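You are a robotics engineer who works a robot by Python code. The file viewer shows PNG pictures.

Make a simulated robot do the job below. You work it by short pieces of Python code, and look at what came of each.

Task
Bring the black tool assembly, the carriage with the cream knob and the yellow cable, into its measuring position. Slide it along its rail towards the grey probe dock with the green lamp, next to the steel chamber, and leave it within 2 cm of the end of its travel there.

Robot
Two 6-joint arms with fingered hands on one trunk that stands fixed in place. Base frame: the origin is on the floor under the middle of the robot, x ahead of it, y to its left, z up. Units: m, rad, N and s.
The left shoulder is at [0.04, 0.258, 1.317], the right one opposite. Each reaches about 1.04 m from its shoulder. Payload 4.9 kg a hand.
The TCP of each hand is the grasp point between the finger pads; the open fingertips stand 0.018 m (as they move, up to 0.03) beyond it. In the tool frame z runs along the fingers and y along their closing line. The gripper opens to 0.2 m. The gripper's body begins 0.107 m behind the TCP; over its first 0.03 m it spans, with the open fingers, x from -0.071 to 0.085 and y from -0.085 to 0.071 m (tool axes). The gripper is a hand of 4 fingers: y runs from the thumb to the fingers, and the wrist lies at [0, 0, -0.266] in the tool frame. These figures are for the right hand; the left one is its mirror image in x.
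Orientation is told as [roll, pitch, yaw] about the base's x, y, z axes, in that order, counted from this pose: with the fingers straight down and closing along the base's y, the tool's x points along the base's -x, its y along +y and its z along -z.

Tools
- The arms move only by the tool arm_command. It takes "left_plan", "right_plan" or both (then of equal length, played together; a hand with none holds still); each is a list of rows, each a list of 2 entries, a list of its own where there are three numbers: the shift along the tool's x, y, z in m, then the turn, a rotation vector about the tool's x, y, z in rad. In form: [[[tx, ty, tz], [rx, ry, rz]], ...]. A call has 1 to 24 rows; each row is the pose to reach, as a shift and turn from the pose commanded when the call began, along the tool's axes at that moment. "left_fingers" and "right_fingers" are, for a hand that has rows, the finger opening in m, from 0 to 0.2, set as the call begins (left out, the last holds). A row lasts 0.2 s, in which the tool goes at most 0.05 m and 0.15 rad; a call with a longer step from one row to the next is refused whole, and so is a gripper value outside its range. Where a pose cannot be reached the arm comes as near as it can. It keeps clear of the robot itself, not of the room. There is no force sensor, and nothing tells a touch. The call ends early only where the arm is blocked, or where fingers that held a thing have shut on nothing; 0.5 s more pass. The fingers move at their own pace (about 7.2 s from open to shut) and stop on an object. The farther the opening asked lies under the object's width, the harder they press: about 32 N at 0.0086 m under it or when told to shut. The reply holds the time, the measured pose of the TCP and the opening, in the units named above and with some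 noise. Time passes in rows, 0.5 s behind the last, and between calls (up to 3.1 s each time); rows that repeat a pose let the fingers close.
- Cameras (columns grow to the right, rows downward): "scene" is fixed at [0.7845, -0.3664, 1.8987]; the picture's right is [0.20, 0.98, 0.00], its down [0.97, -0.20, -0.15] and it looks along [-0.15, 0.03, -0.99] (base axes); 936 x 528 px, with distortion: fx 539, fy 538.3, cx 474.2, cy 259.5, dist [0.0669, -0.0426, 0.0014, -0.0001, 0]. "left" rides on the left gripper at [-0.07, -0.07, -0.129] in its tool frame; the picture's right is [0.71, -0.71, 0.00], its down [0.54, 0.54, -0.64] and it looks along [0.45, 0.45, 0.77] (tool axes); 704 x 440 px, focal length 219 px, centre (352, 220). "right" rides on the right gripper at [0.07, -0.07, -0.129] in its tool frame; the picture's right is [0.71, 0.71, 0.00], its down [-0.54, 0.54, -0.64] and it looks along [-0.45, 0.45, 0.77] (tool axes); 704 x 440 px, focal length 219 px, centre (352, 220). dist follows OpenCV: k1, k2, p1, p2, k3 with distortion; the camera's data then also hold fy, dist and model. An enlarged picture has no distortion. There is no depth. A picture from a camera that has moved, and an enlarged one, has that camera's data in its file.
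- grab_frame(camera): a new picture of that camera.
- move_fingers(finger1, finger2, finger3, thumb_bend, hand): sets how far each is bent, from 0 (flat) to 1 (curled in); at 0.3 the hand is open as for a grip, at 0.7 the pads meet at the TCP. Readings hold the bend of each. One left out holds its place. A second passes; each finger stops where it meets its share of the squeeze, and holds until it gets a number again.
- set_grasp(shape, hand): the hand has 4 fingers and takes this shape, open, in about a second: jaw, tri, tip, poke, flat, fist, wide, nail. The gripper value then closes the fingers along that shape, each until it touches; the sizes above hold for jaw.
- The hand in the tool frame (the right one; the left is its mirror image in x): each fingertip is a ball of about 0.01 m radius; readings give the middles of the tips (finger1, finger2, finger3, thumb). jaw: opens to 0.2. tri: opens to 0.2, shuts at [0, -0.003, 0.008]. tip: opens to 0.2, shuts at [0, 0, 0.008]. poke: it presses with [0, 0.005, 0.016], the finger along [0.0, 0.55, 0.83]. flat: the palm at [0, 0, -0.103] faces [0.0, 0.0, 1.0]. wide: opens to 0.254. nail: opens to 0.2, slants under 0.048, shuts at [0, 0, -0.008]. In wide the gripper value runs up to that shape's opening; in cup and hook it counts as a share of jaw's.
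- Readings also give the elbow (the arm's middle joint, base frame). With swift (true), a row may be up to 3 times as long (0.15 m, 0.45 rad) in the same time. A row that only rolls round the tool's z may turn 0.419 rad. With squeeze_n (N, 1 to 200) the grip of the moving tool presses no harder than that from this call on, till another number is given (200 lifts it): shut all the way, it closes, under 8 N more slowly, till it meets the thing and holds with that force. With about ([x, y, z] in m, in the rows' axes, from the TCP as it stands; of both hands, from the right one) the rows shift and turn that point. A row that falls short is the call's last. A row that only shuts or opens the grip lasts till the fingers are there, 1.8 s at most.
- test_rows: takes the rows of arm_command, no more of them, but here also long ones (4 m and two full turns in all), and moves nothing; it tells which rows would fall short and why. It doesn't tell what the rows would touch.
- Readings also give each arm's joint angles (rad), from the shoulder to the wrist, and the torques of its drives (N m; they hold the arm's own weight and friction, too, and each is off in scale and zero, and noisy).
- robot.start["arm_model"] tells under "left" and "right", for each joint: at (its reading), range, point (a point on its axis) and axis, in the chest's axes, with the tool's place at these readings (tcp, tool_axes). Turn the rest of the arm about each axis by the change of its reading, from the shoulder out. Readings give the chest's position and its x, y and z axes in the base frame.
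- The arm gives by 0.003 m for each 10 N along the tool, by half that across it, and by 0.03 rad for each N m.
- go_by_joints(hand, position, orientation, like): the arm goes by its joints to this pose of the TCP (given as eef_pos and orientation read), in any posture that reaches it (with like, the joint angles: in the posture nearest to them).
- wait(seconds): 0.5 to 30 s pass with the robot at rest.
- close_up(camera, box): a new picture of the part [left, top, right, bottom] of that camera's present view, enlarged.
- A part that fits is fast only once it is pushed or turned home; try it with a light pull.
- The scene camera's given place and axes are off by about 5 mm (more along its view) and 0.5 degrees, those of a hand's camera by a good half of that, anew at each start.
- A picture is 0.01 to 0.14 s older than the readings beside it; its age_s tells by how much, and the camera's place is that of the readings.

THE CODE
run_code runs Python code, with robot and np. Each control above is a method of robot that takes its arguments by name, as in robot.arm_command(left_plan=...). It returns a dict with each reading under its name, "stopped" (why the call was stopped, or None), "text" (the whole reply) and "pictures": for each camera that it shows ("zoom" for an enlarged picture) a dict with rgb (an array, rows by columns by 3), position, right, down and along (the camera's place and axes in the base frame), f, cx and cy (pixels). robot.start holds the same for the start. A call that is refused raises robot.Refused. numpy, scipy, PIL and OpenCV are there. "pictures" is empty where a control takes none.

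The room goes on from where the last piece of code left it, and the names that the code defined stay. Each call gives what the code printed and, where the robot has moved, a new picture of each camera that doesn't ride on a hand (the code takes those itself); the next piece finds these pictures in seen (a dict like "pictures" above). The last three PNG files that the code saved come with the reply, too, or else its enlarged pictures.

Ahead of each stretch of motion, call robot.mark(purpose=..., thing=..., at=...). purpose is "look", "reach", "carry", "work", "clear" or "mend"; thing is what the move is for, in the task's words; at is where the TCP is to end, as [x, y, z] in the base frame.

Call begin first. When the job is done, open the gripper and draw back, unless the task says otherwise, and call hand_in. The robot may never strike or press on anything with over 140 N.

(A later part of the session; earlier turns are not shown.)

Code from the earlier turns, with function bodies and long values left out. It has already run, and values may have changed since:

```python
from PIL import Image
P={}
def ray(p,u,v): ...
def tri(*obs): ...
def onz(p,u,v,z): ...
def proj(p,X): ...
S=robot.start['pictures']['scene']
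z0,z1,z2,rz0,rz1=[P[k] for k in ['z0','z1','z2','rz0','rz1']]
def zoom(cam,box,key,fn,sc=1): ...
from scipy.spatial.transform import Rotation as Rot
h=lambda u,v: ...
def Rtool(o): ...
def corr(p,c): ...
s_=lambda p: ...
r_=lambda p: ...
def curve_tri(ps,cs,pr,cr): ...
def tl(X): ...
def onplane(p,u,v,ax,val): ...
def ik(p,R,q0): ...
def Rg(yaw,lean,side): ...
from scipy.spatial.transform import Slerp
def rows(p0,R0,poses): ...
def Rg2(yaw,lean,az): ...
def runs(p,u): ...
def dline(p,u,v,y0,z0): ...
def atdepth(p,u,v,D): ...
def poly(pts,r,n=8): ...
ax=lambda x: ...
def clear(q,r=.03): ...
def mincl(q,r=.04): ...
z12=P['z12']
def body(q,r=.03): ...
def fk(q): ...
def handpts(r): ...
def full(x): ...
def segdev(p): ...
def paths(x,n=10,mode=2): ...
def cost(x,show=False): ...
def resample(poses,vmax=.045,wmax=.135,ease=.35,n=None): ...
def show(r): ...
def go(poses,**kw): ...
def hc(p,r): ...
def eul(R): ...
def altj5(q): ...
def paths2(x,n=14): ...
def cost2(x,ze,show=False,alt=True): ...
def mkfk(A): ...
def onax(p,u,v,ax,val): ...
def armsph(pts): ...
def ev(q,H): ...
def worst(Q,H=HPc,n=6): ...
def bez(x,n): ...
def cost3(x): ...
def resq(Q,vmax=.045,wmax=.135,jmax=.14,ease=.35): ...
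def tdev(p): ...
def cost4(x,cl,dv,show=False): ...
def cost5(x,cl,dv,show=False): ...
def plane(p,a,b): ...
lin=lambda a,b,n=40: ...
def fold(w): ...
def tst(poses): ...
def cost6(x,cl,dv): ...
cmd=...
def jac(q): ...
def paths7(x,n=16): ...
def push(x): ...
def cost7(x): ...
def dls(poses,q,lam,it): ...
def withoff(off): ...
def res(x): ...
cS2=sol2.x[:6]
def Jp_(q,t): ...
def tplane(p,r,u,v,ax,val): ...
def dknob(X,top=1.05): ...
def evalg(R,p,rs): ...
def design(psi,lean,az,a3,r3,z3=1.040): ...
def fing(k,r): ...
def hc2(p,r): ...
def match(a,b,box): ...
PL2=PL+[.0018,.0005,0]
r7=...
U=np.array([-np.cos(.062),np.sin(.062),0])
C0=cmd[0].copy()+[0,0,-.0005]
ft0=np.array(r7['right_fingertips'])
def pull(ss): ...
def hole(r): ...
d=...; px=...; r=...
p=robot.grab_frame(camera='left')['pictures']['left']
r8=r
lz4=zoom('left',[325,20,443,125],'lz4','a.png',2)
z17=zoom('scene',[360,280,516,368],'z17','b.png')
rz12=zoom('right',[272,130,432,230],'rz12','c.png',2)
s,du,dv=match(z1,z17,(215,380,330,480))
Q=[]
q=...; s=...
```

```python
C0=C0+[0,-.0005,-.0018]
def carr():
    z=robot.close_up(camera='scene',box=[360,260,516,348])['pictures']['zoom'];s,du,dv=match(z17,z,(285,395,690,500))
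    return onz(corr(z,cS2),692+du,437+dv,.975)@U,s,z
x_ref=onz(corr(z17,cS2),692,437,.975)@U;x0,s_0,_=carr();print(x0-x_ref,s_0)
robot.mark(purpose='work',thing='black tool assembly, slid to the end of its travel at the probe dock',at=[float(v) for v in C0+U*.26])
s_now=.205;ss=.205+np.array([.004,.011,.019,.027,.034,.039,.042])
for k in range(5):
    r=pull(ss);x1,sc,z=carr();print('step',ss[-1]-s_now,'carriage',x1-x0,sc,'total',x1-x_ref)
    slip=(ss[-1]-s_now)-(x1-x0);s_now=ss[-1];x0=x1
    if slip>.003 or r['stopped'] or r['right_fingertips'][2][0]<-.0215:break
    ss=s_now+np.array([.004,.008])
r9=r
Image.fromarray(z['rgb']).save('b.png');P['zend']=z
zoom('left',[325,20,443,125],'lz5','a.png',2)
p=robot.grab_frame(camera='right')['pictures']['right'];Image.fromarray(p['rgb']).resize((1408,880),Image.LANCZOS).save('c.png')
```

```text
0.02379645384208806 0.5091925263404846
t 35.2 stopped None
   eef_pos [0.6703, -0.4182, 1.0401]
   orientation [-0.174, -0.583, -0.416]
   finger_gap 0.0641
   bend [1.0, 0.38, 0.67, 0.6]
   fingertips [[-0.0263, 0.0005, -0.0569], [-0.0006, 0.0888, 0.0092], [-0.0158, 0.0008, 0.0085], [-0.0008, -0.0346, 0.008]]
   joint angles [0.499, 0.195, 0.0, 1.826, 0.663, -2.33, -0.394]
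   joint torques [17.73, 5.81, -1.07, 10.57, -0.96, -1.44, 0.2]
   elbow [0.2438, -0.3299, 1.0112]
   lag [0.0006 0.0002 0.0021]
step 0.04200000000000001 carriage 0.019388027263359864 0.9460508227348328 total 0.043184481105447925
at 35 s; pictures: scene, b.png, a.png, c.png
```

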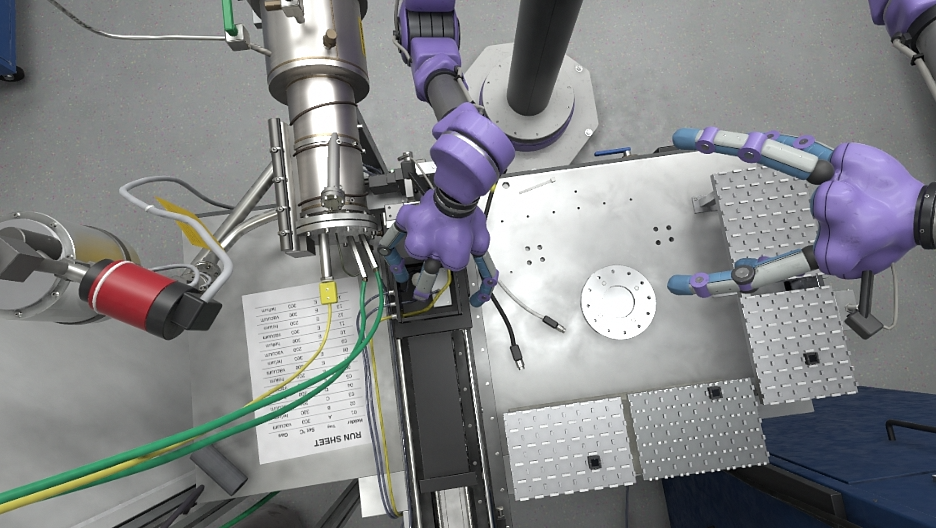

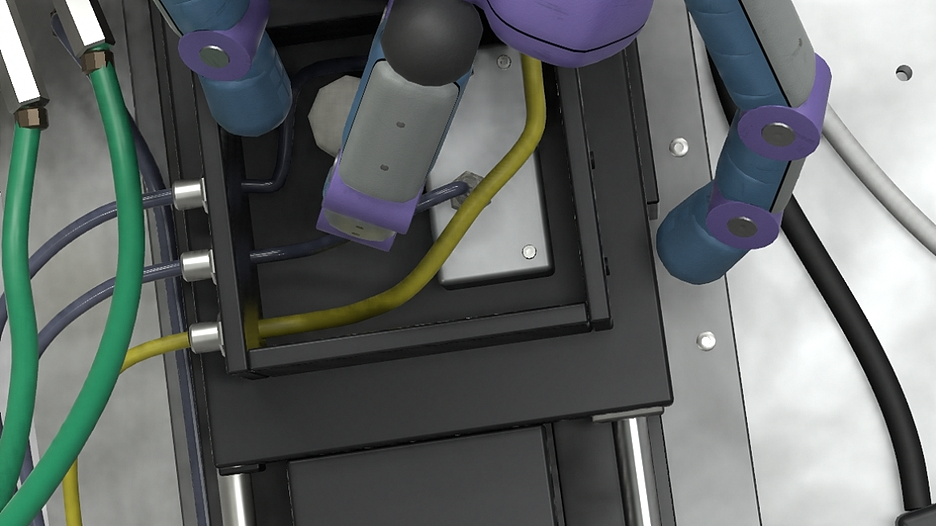

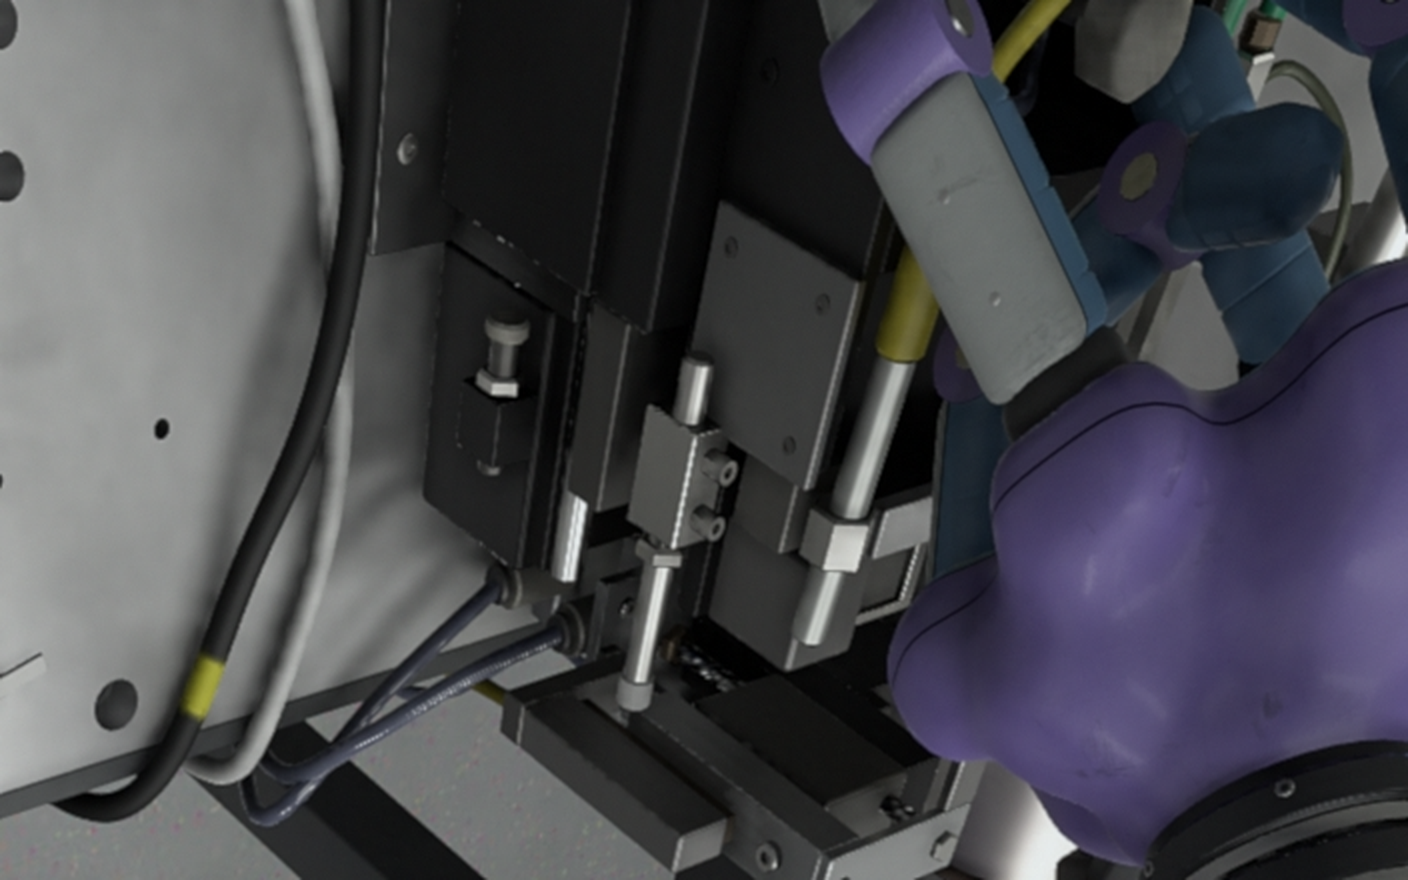

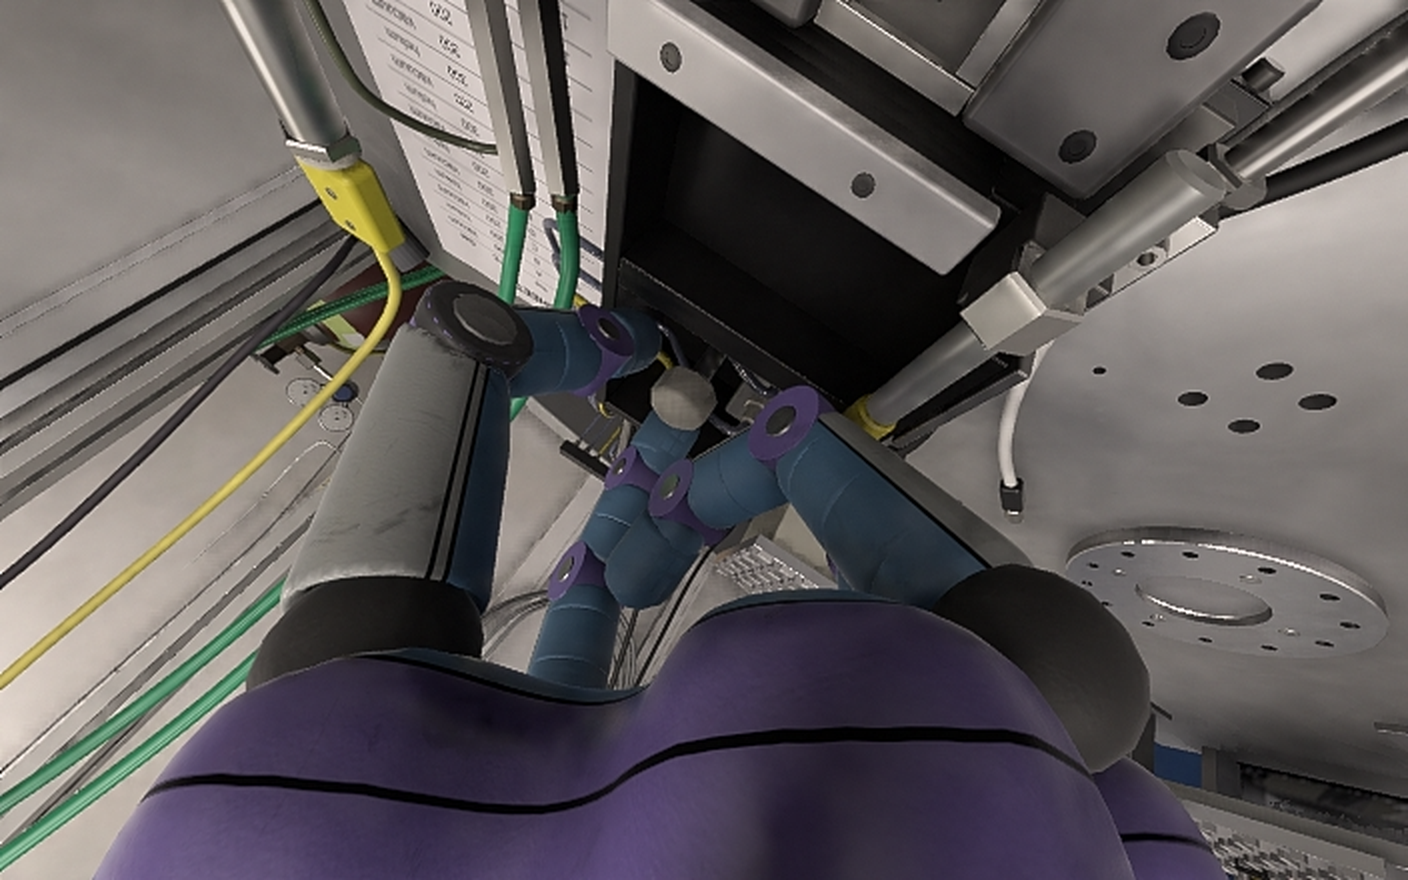

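```python
ss=s_now+np.array([.004,.008,.011,.0135])
for k in range(4):
    r=pull(ss);x1,sc,z=carr();print('step',ss[-1]-s_now,'carriage',x1-x0,sc,'total',x1-x_ref)
    slip=(ss[-1]-s_now)-(x1-x0);s_now=ss[-1];x0=x1
    if slip>.0025 or r['stopped'] or r['right_fingertips'][2][0]<-.0205:break
    ss=s_now+np.array([.003,.005])
r10=r
Image.fromarray(z['rgb']).save('b.png');P['zend']=z
zoom('left',[325,20,443,125],'lz6','a.png',2)
p=robot.grab_frame(camera='right')['pictures']['right'];Image.fromarray(p['rgb']).resize((1408,880),Image.LANCZOS).save('c.png')
```

```text
t 36.6 stopped None
   eef_pos [0.6564, -0.4166, 1.0391]
   orientation [-0.174, -0.583, -0.416]
   finger_gap 0.0641
   bend [1.0, 0.38, 0.67, 0.6]
   fingertips [[-0.0263, 0.0005, -0.0569], [-0.0006, 0.0888, 0.0092], [-0.0174, 0.0001, 0.009], [-0.0008, -0.0346, 0.008]]
   joint angles [0.469, 0.204, 0.0, 1.871, 0.695, -2.365, -0.367]
   joint torques [17.02, 5.62, -0.89, 10.32, -0.74, -1.37, 0.17]
   elbow [0.2339, -0.3334, 1.0055]
   lag [0.0002 0.0009 0.0011]
step 0.013500000000000012 carriage 0.013717049234154732 0.898330569267273 total 0.05690153033960266
t 37.4 stopped None
   eef_pos [0.6518, -0.4166, 1.0393]
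   orientation [-0.173, -0.582, -0.415]
   finger_gap 0.0641
   bend [1.0, 0.38, 0.65, 0.6]
   fingertips [[-0.0263, 0.0005, -0.0569], [-0.0006, 0.0888, 0.0092], [-0.0187, 0.0012, 0.009], [-0.0008, -0.0346, 0.008]]
   joint angles [0.461, 0.208, 0.0, 1.887, 0.709, -2.375, -0.356]
   joint torques [15.92, 4.99, -0.96, 10.43, -1.12, -1.82, 0.12]
   elbow [0.2307, -0.3364, 1.0035]
   lag [0.0006 0.0006 0.0013]
step 0.0050000000000000044 carriage 0.0005114313650610436 0.899996280670166 total 0.0574129617046637
at 37 s; pictures: scene, b.png, a.png, c.png
```

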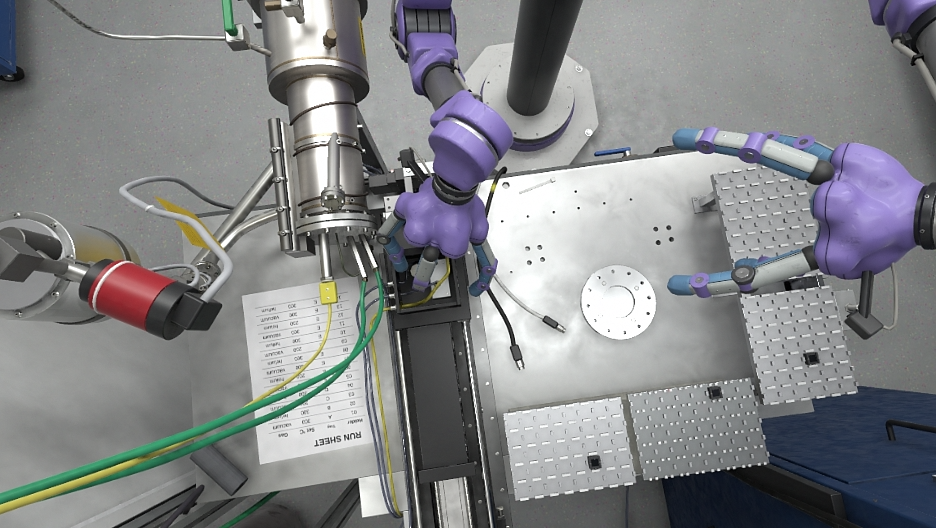

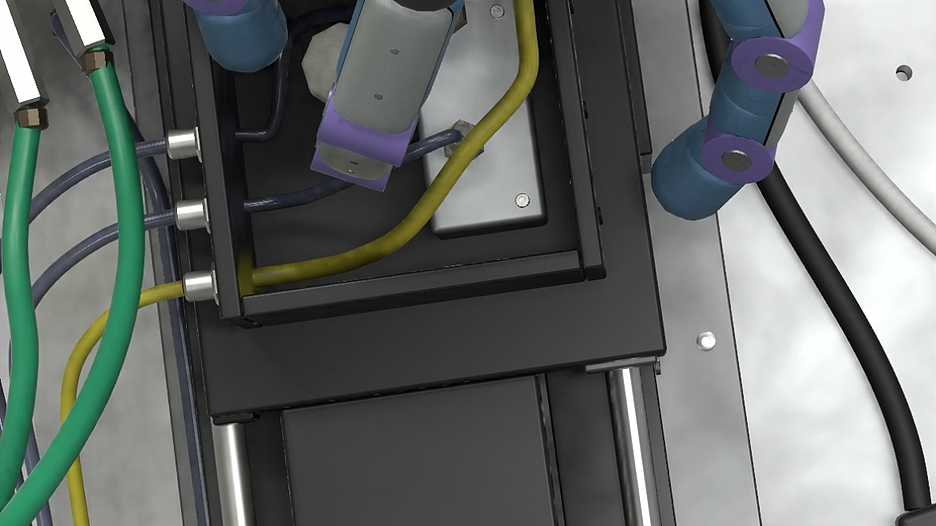

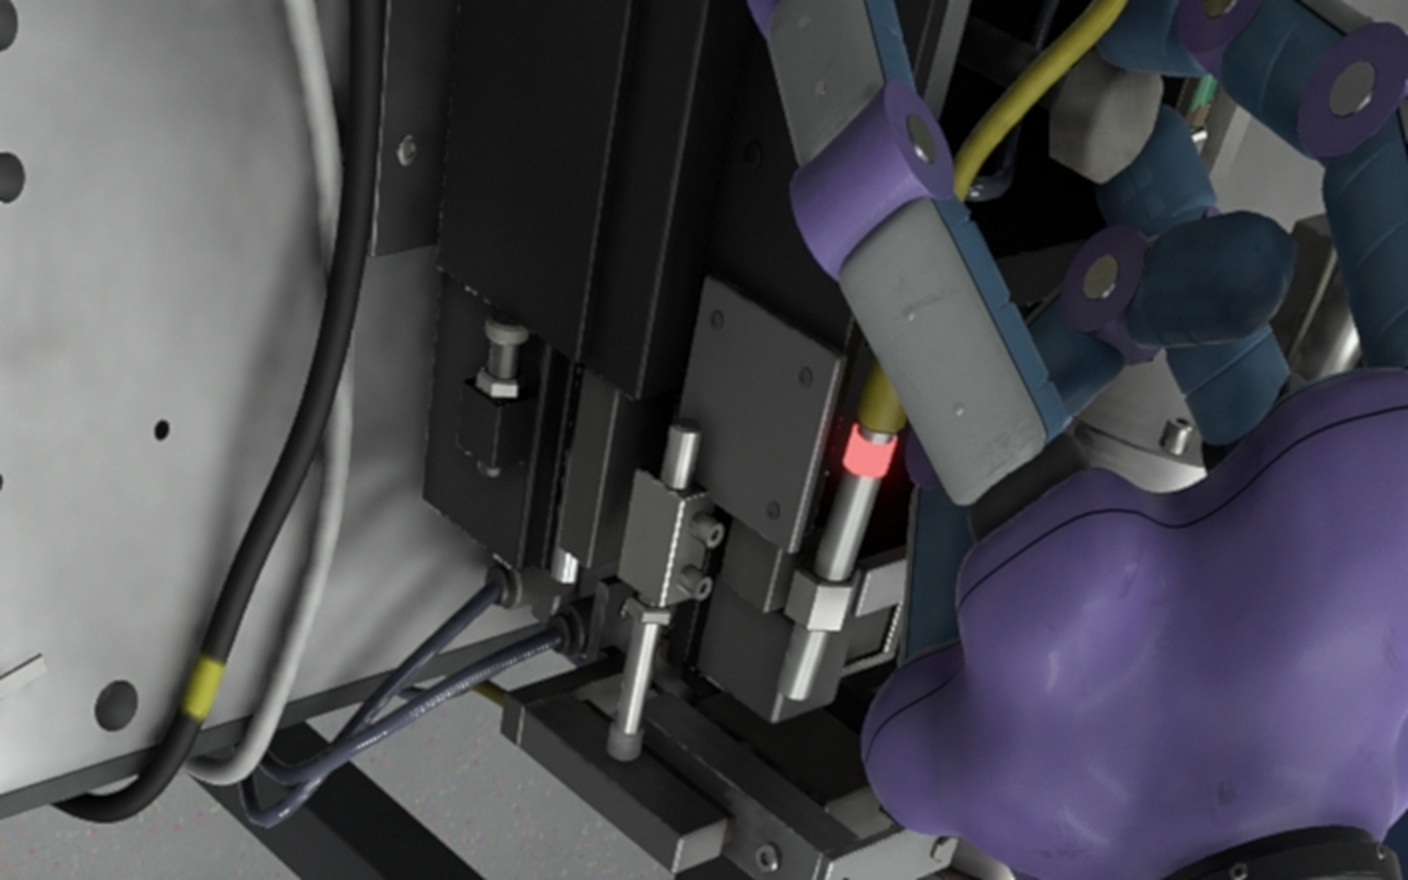

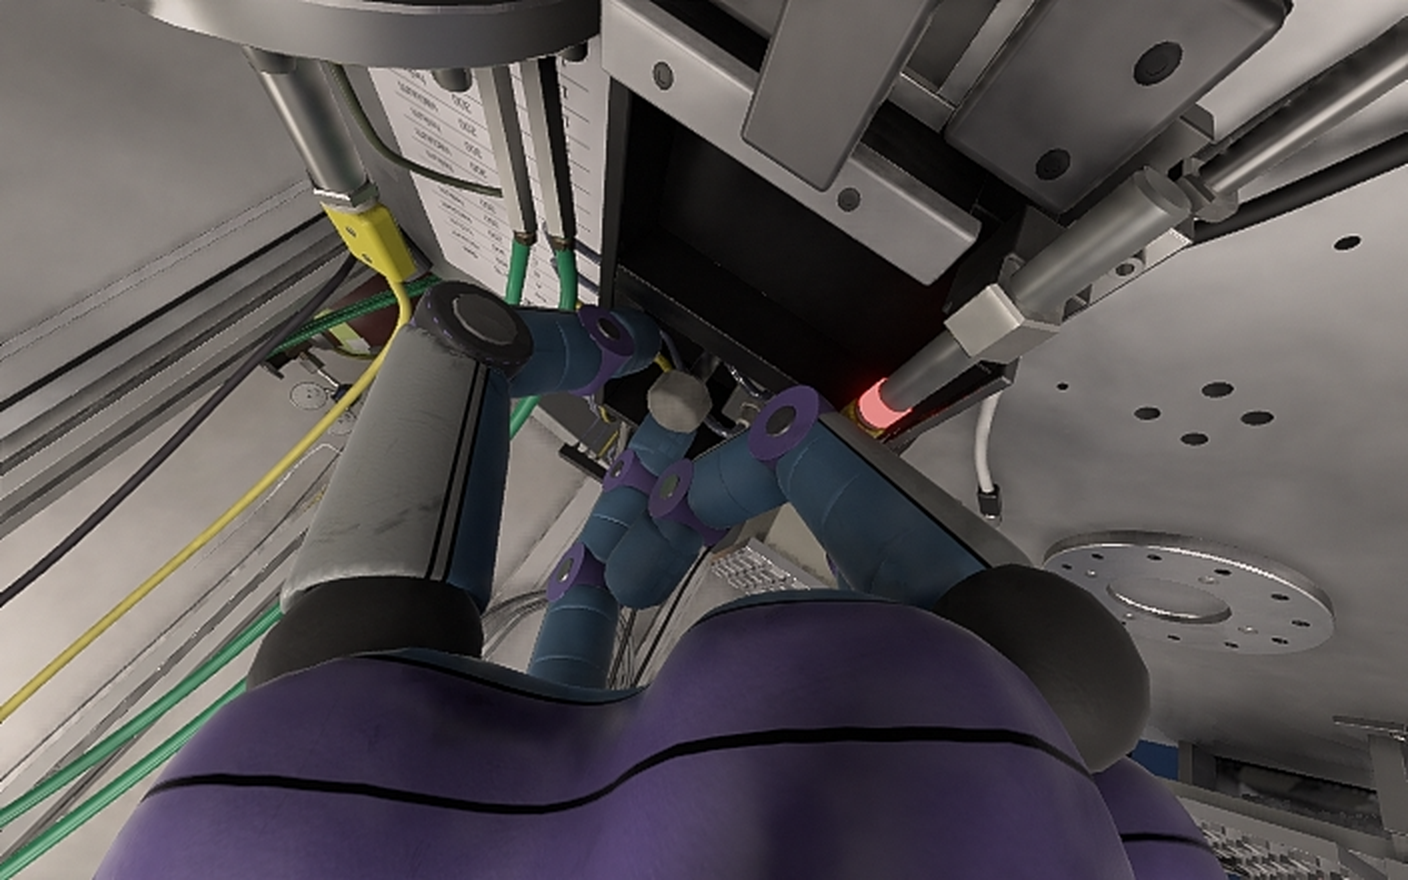

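```python
a,Ra=cmd[0].copy(),cmd[1].copy()
ps1=[(a-U*s+[0,y,z],Ra) for s,y,z in((.006,0,0),(.012,0,.003),(.015,0,.016),(.018,.003,.04),(.022,.012,.065))]
b=ps1[-1][0];c=np.array([.715,-.335,1.21]);Rc=Rg2(15,28,25);sl=Slerp([0,1],Rot.from_matrix([Ra,Rc]))
T=(1-np.cos(np.linspace(0,np.pi,13)[1:]))/2*.6+np.linspace(0,1,13)[1:]*.4
ps2=[(b+(c-b)*t,sl(min(t,1)).as_matrix()) for t in T]
q=np.array(r10['right_joint angles']);Q=[]
for p,R in ps1+ps2:q,e=ik(p,R,q);Q.append(q)
w1=worst(Q[:5],handpts(.035),3);w2=[worst([qq_],handpts(min(.11,.035+.0075*(i+1))),1)[0] for i,qq_ in enumerate(Q[5:])];print(w1,w2,Q[-1].round(2))
tx=tst(ps1+ps2);print(tx)
if 'every row' in tx and w1[0][1]>.02 and min(w[1] for w in w2)>.025:
    robot.mark(purpose='clear',thing='black tool assembly',at=[float(v) for v in c])
    r=go(ps1);r=go(ps2,right_fingers=0.2)
    zoom('left',[325,20,443,125],'lz7','a.png',2)
    zoom('scene',[320,140,540,340],'z20','b.png')
    p=robot.grab_frame(camera='left')['pictures']['left'];Image.fromarray(p['rgb']).resize((1408,880),Image.LANCZOS).save('c.png')
    print('carriage vs at stop',match(P['lz6'],P['lz7'],(305,205,370,385)),'fixed ref',match(P['lz6'],P['lz7'],(20,100,220,400)))
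```

```text
[('hand-hose', 0.028), ('hand-dock', 0.029), ('elbow-chamber', 0.042)] [('hand-hose', 0.069), ('fore0-dock', 0.07), ('fore0-dock', 0.071), ('fore0-dock', 0.072), ('fore0-dock', 0.074), ('fore0-dock', 0.075), ('fore0-dock', 0.076), ('fore0-dock', 0.078), ('fore0-dock', 0.079), ('fore0-dock', 0.08), ('fore0-dock', 0.082), ('fore0-dock', 0.083)] [ 0.93  0.06  0.    1.63  1.12 -2.86 -0.26]
right hand would fall short: row 13, 14, 15, 16, 17 (row 13: joint 5 at its end (1 is at the shoulder); short by 0.008 m and 0.017 rad; no clear posture reaches the last pose from here; it does with the tool turned by [-0.227, 0.0
at 37 s; pictures: scene
```

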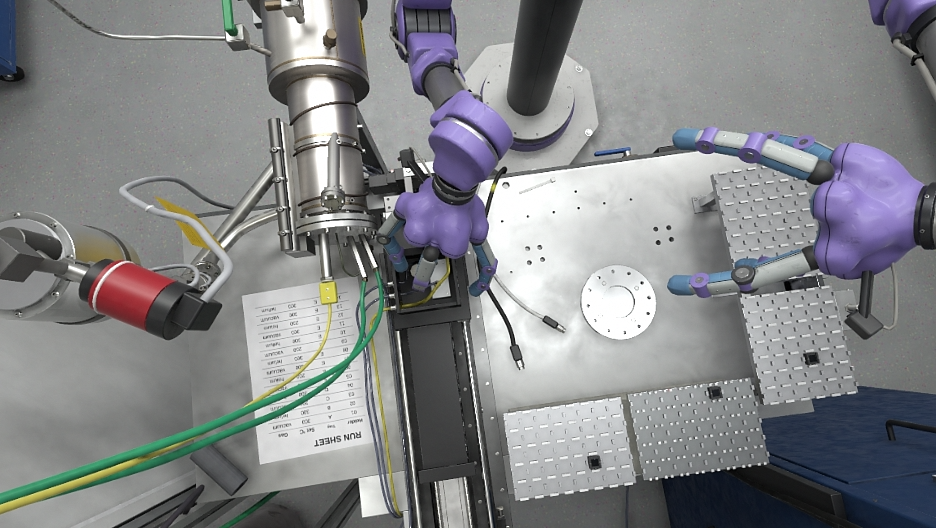

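```python
c=np.array([.72,-.335,1.22]);Rc=Rg2(5,42,27);sl=Slerp([0,1],Rot.from_matrix([Ra,Rc]))
ps2=[(b+(c-b)*t,sl(min(t,1)).as_matrix()) for t in T]
q=np.array(r10['right_joint angles']);Q=[]
for p,R in ps1+ps2:q,e=ik(p,R,q);Q.append(q)
w1=worst(Q[:5],handpts(.035),3);w2=[worst([qq_],handpts(min(.11,.035+.0075*(i+1))),1)[0] for i,qq_ in enumerate(Q[5:])];print(w1,w2,Q[-1].round(2))
tx=tst(ps1+ps2);print(tx)
if 'every row' in tx and w1[0][1]>.02 and min(w[1] for w in w2)>.025:
    robot.mark(purpose='clear',thing='black tool assembly',at=[float(v) for v in c])
    r=go(ps1);r=go(ps2,right_fingers=0.2)
    zoom('left',[325,20,443,125],'lz7','a.png',2)
    zoom('scene',[320,140,540,340],'z20','b.png')
    p=robot.grab_frame(camera='left')['pictures']['left'];Image.fromarray(p['rgb']).resize((1408,880),Image.LANCZOS).save('c.png')
    print('carriage vs at stop',match(P['lz6'],P['lz7'],(305,205,370,385)),'fixed ref',match(P['lz6'],P['lz7'],(20,100,220,400)))
```

```text
[('hand-hose', 0.028), ('hand-dock', 0.029), ('elbow-chamber', 0.042)] [('hand-hose', 0.07), ('fore0-dock', 0.072), ('fore0-dock', 0.075), ('fore0-dock', 0.078), ('fore0-dock', 0.082), ('fore0-dock', 0.085), ('upper-trunk', 0.086), ('upper-trunk', 0.085), ('upper-trunk', 0.084), ('upper-trunk', 0.083), ('upper-trunk', 0.083), ('upper-trunk', 0.082)] [ 0.83 -0.01  0.    1.8   0.64 -2.5  -0.43]
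every row is in reach
t 39.0 stopped None
   eef_pos [0.6741, -0.4067, 1.1037]
   orientation [-0.175, -0.577, -0.418]
   finger_gap 0.0636
   bend [1.0, 0.38, 0.73, 0.6]
   fingertips [[-0.0263, 0.0005, -0.0569], [-0.0006, 0.0888, 0.0092], [-0.0039, -0.0038, 0.0033], [0.0008, -0.034, 0.0088]]
   joint angles [0.627, 0.159, 0.0, 1.826, 0.791, -2.569, -0.276]
   joint torques [23.53, 4.39, -0.95, 10.74, -0.44, -0.13, 0.08]
   elbow [0.2843, -0.3158, 1.0374]
   lag [ 0.0009 -0.0001  0.0007]
t 41.8 stopped None
   eef_pos [0.7205, -0.3365, 1.2196]
   orientation [-0.087, -0.725, -0.353]
   finger_gap 0.2
   bend [0.3, 0.3, 0.3, 0.3]
   fingertips [[0.1095, -0.0005, 0.0078], [-0.001, 0.1103, 0.008], [-0.1097, 0.0001, 0.0087], [-0.0004, -0.1091, 0.0083]]
   joint angles [0.827, -0.012, 0.0, 1.794, 0.641, -2.505, -0.435]
   joint torques [25.76, 0.54, -1.03, 9.9, -0.39, 0.21, 0.09]
   elbow [0.336, -0.2545, 1.0877]
   lag [ 0.0005 -0.0015 -0.0004]
carriage vs at stop (0.9707565903663635, 0, -1) fixed ref (0.9814018607139587, 0, 0)
at 42 s; pictures: scene, a.png, b.png, c.png
```

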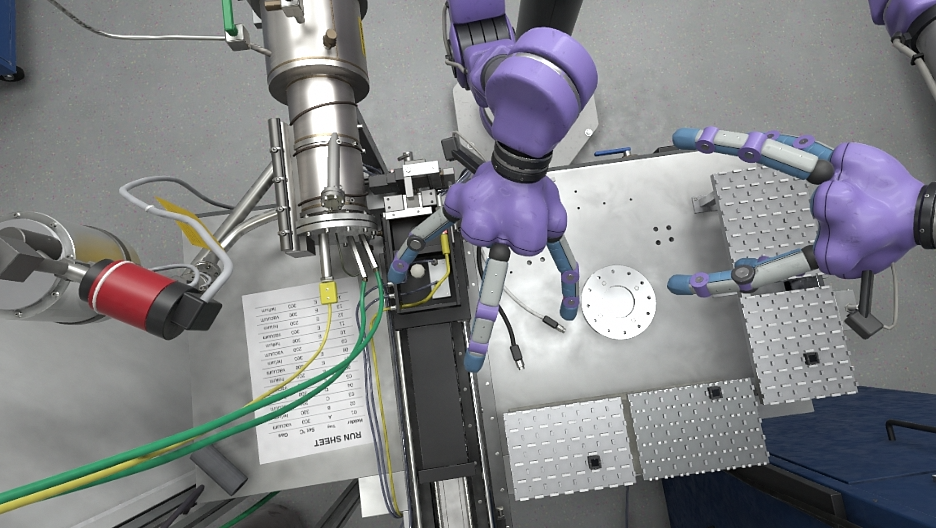

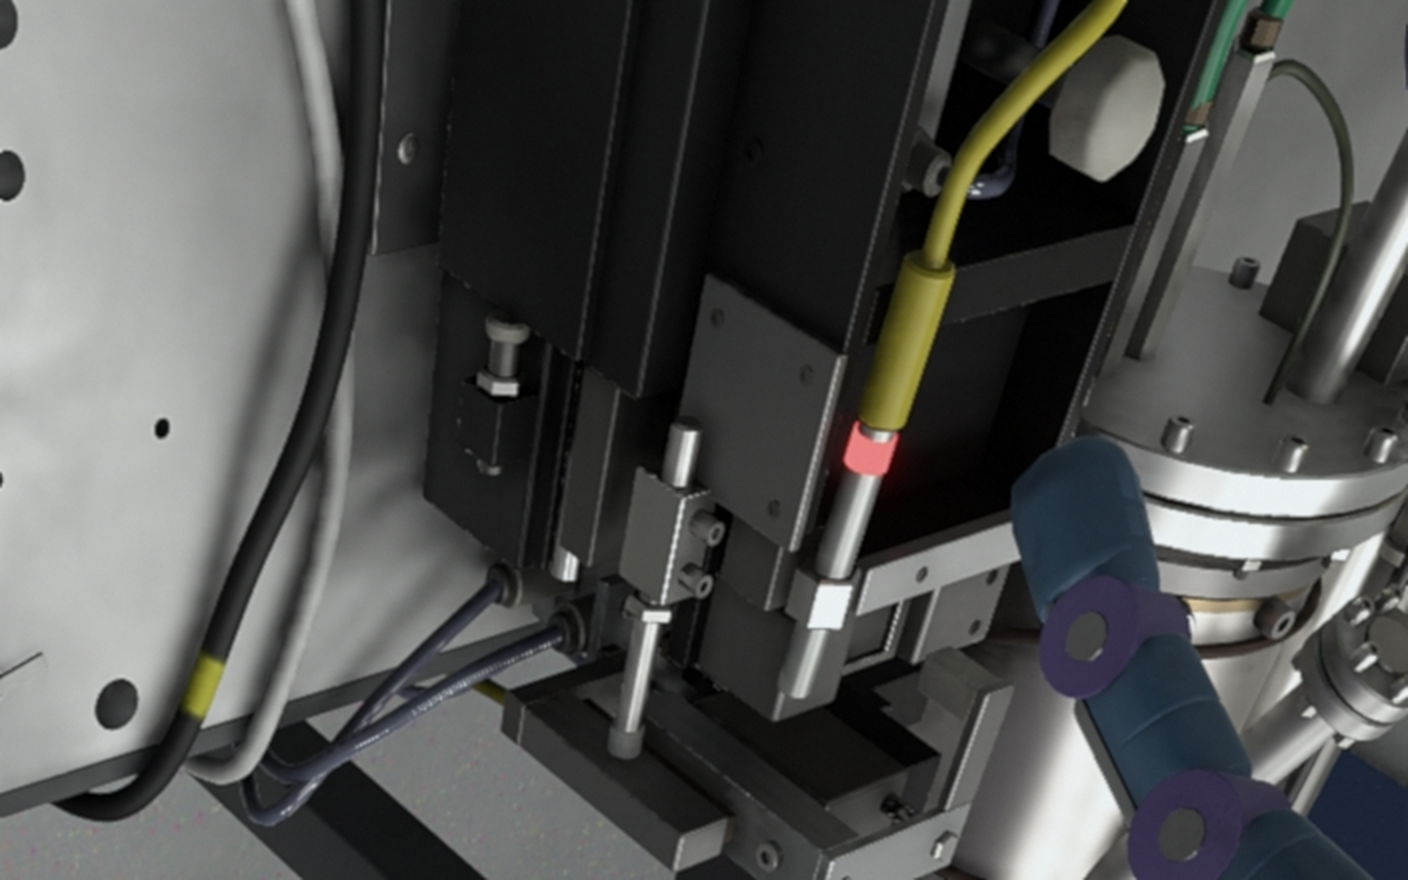

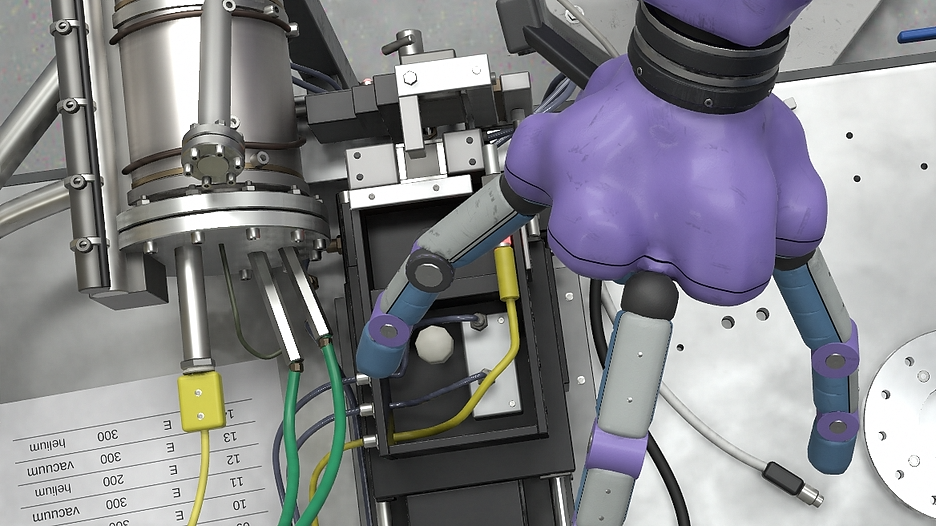

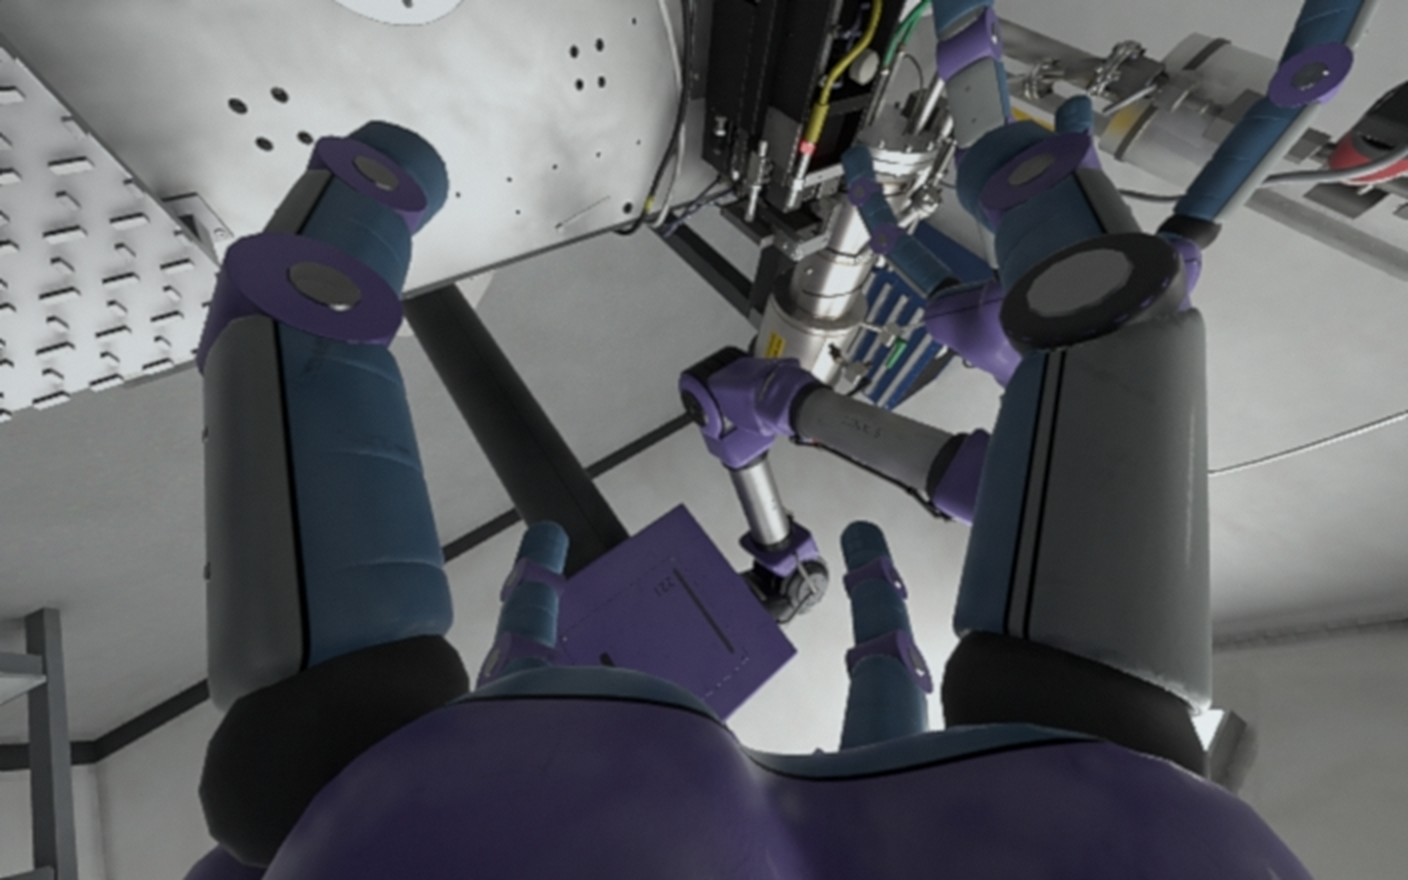

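```python
zoom('scene',[345,135,501,223],'z21','a.png')
n=robot.grab_frame(camera='scene')['pictures']['scene']['rgb'].astype(int)
d=np.abs(n-S['rgb'].astype(int)).max(2);Image.fromarray(np.clip(d*3,0,255).astype(np.uint8)).save('b.png')
x1,sc,z=carr();print('off the stop',x0-x1,sc)
```

```text
off the stop -0.00029942358468049157 0.8836955428123474
at 42 s; pictures: a.png, b.png
```

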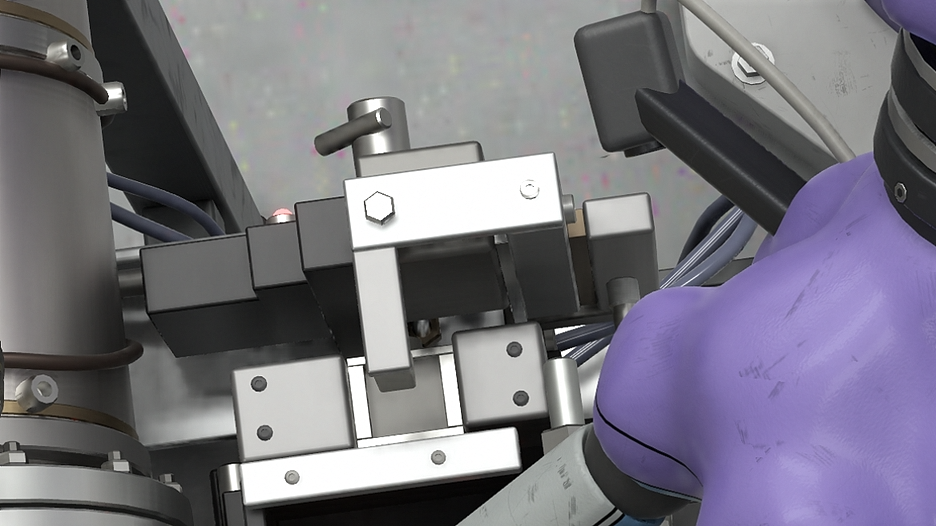

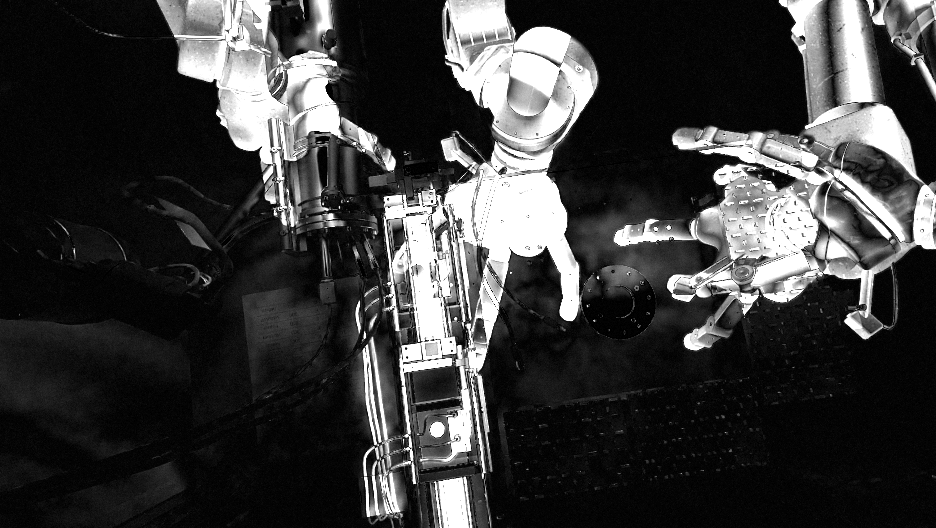

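Request:
hand_in()

```text
Handed in.
```

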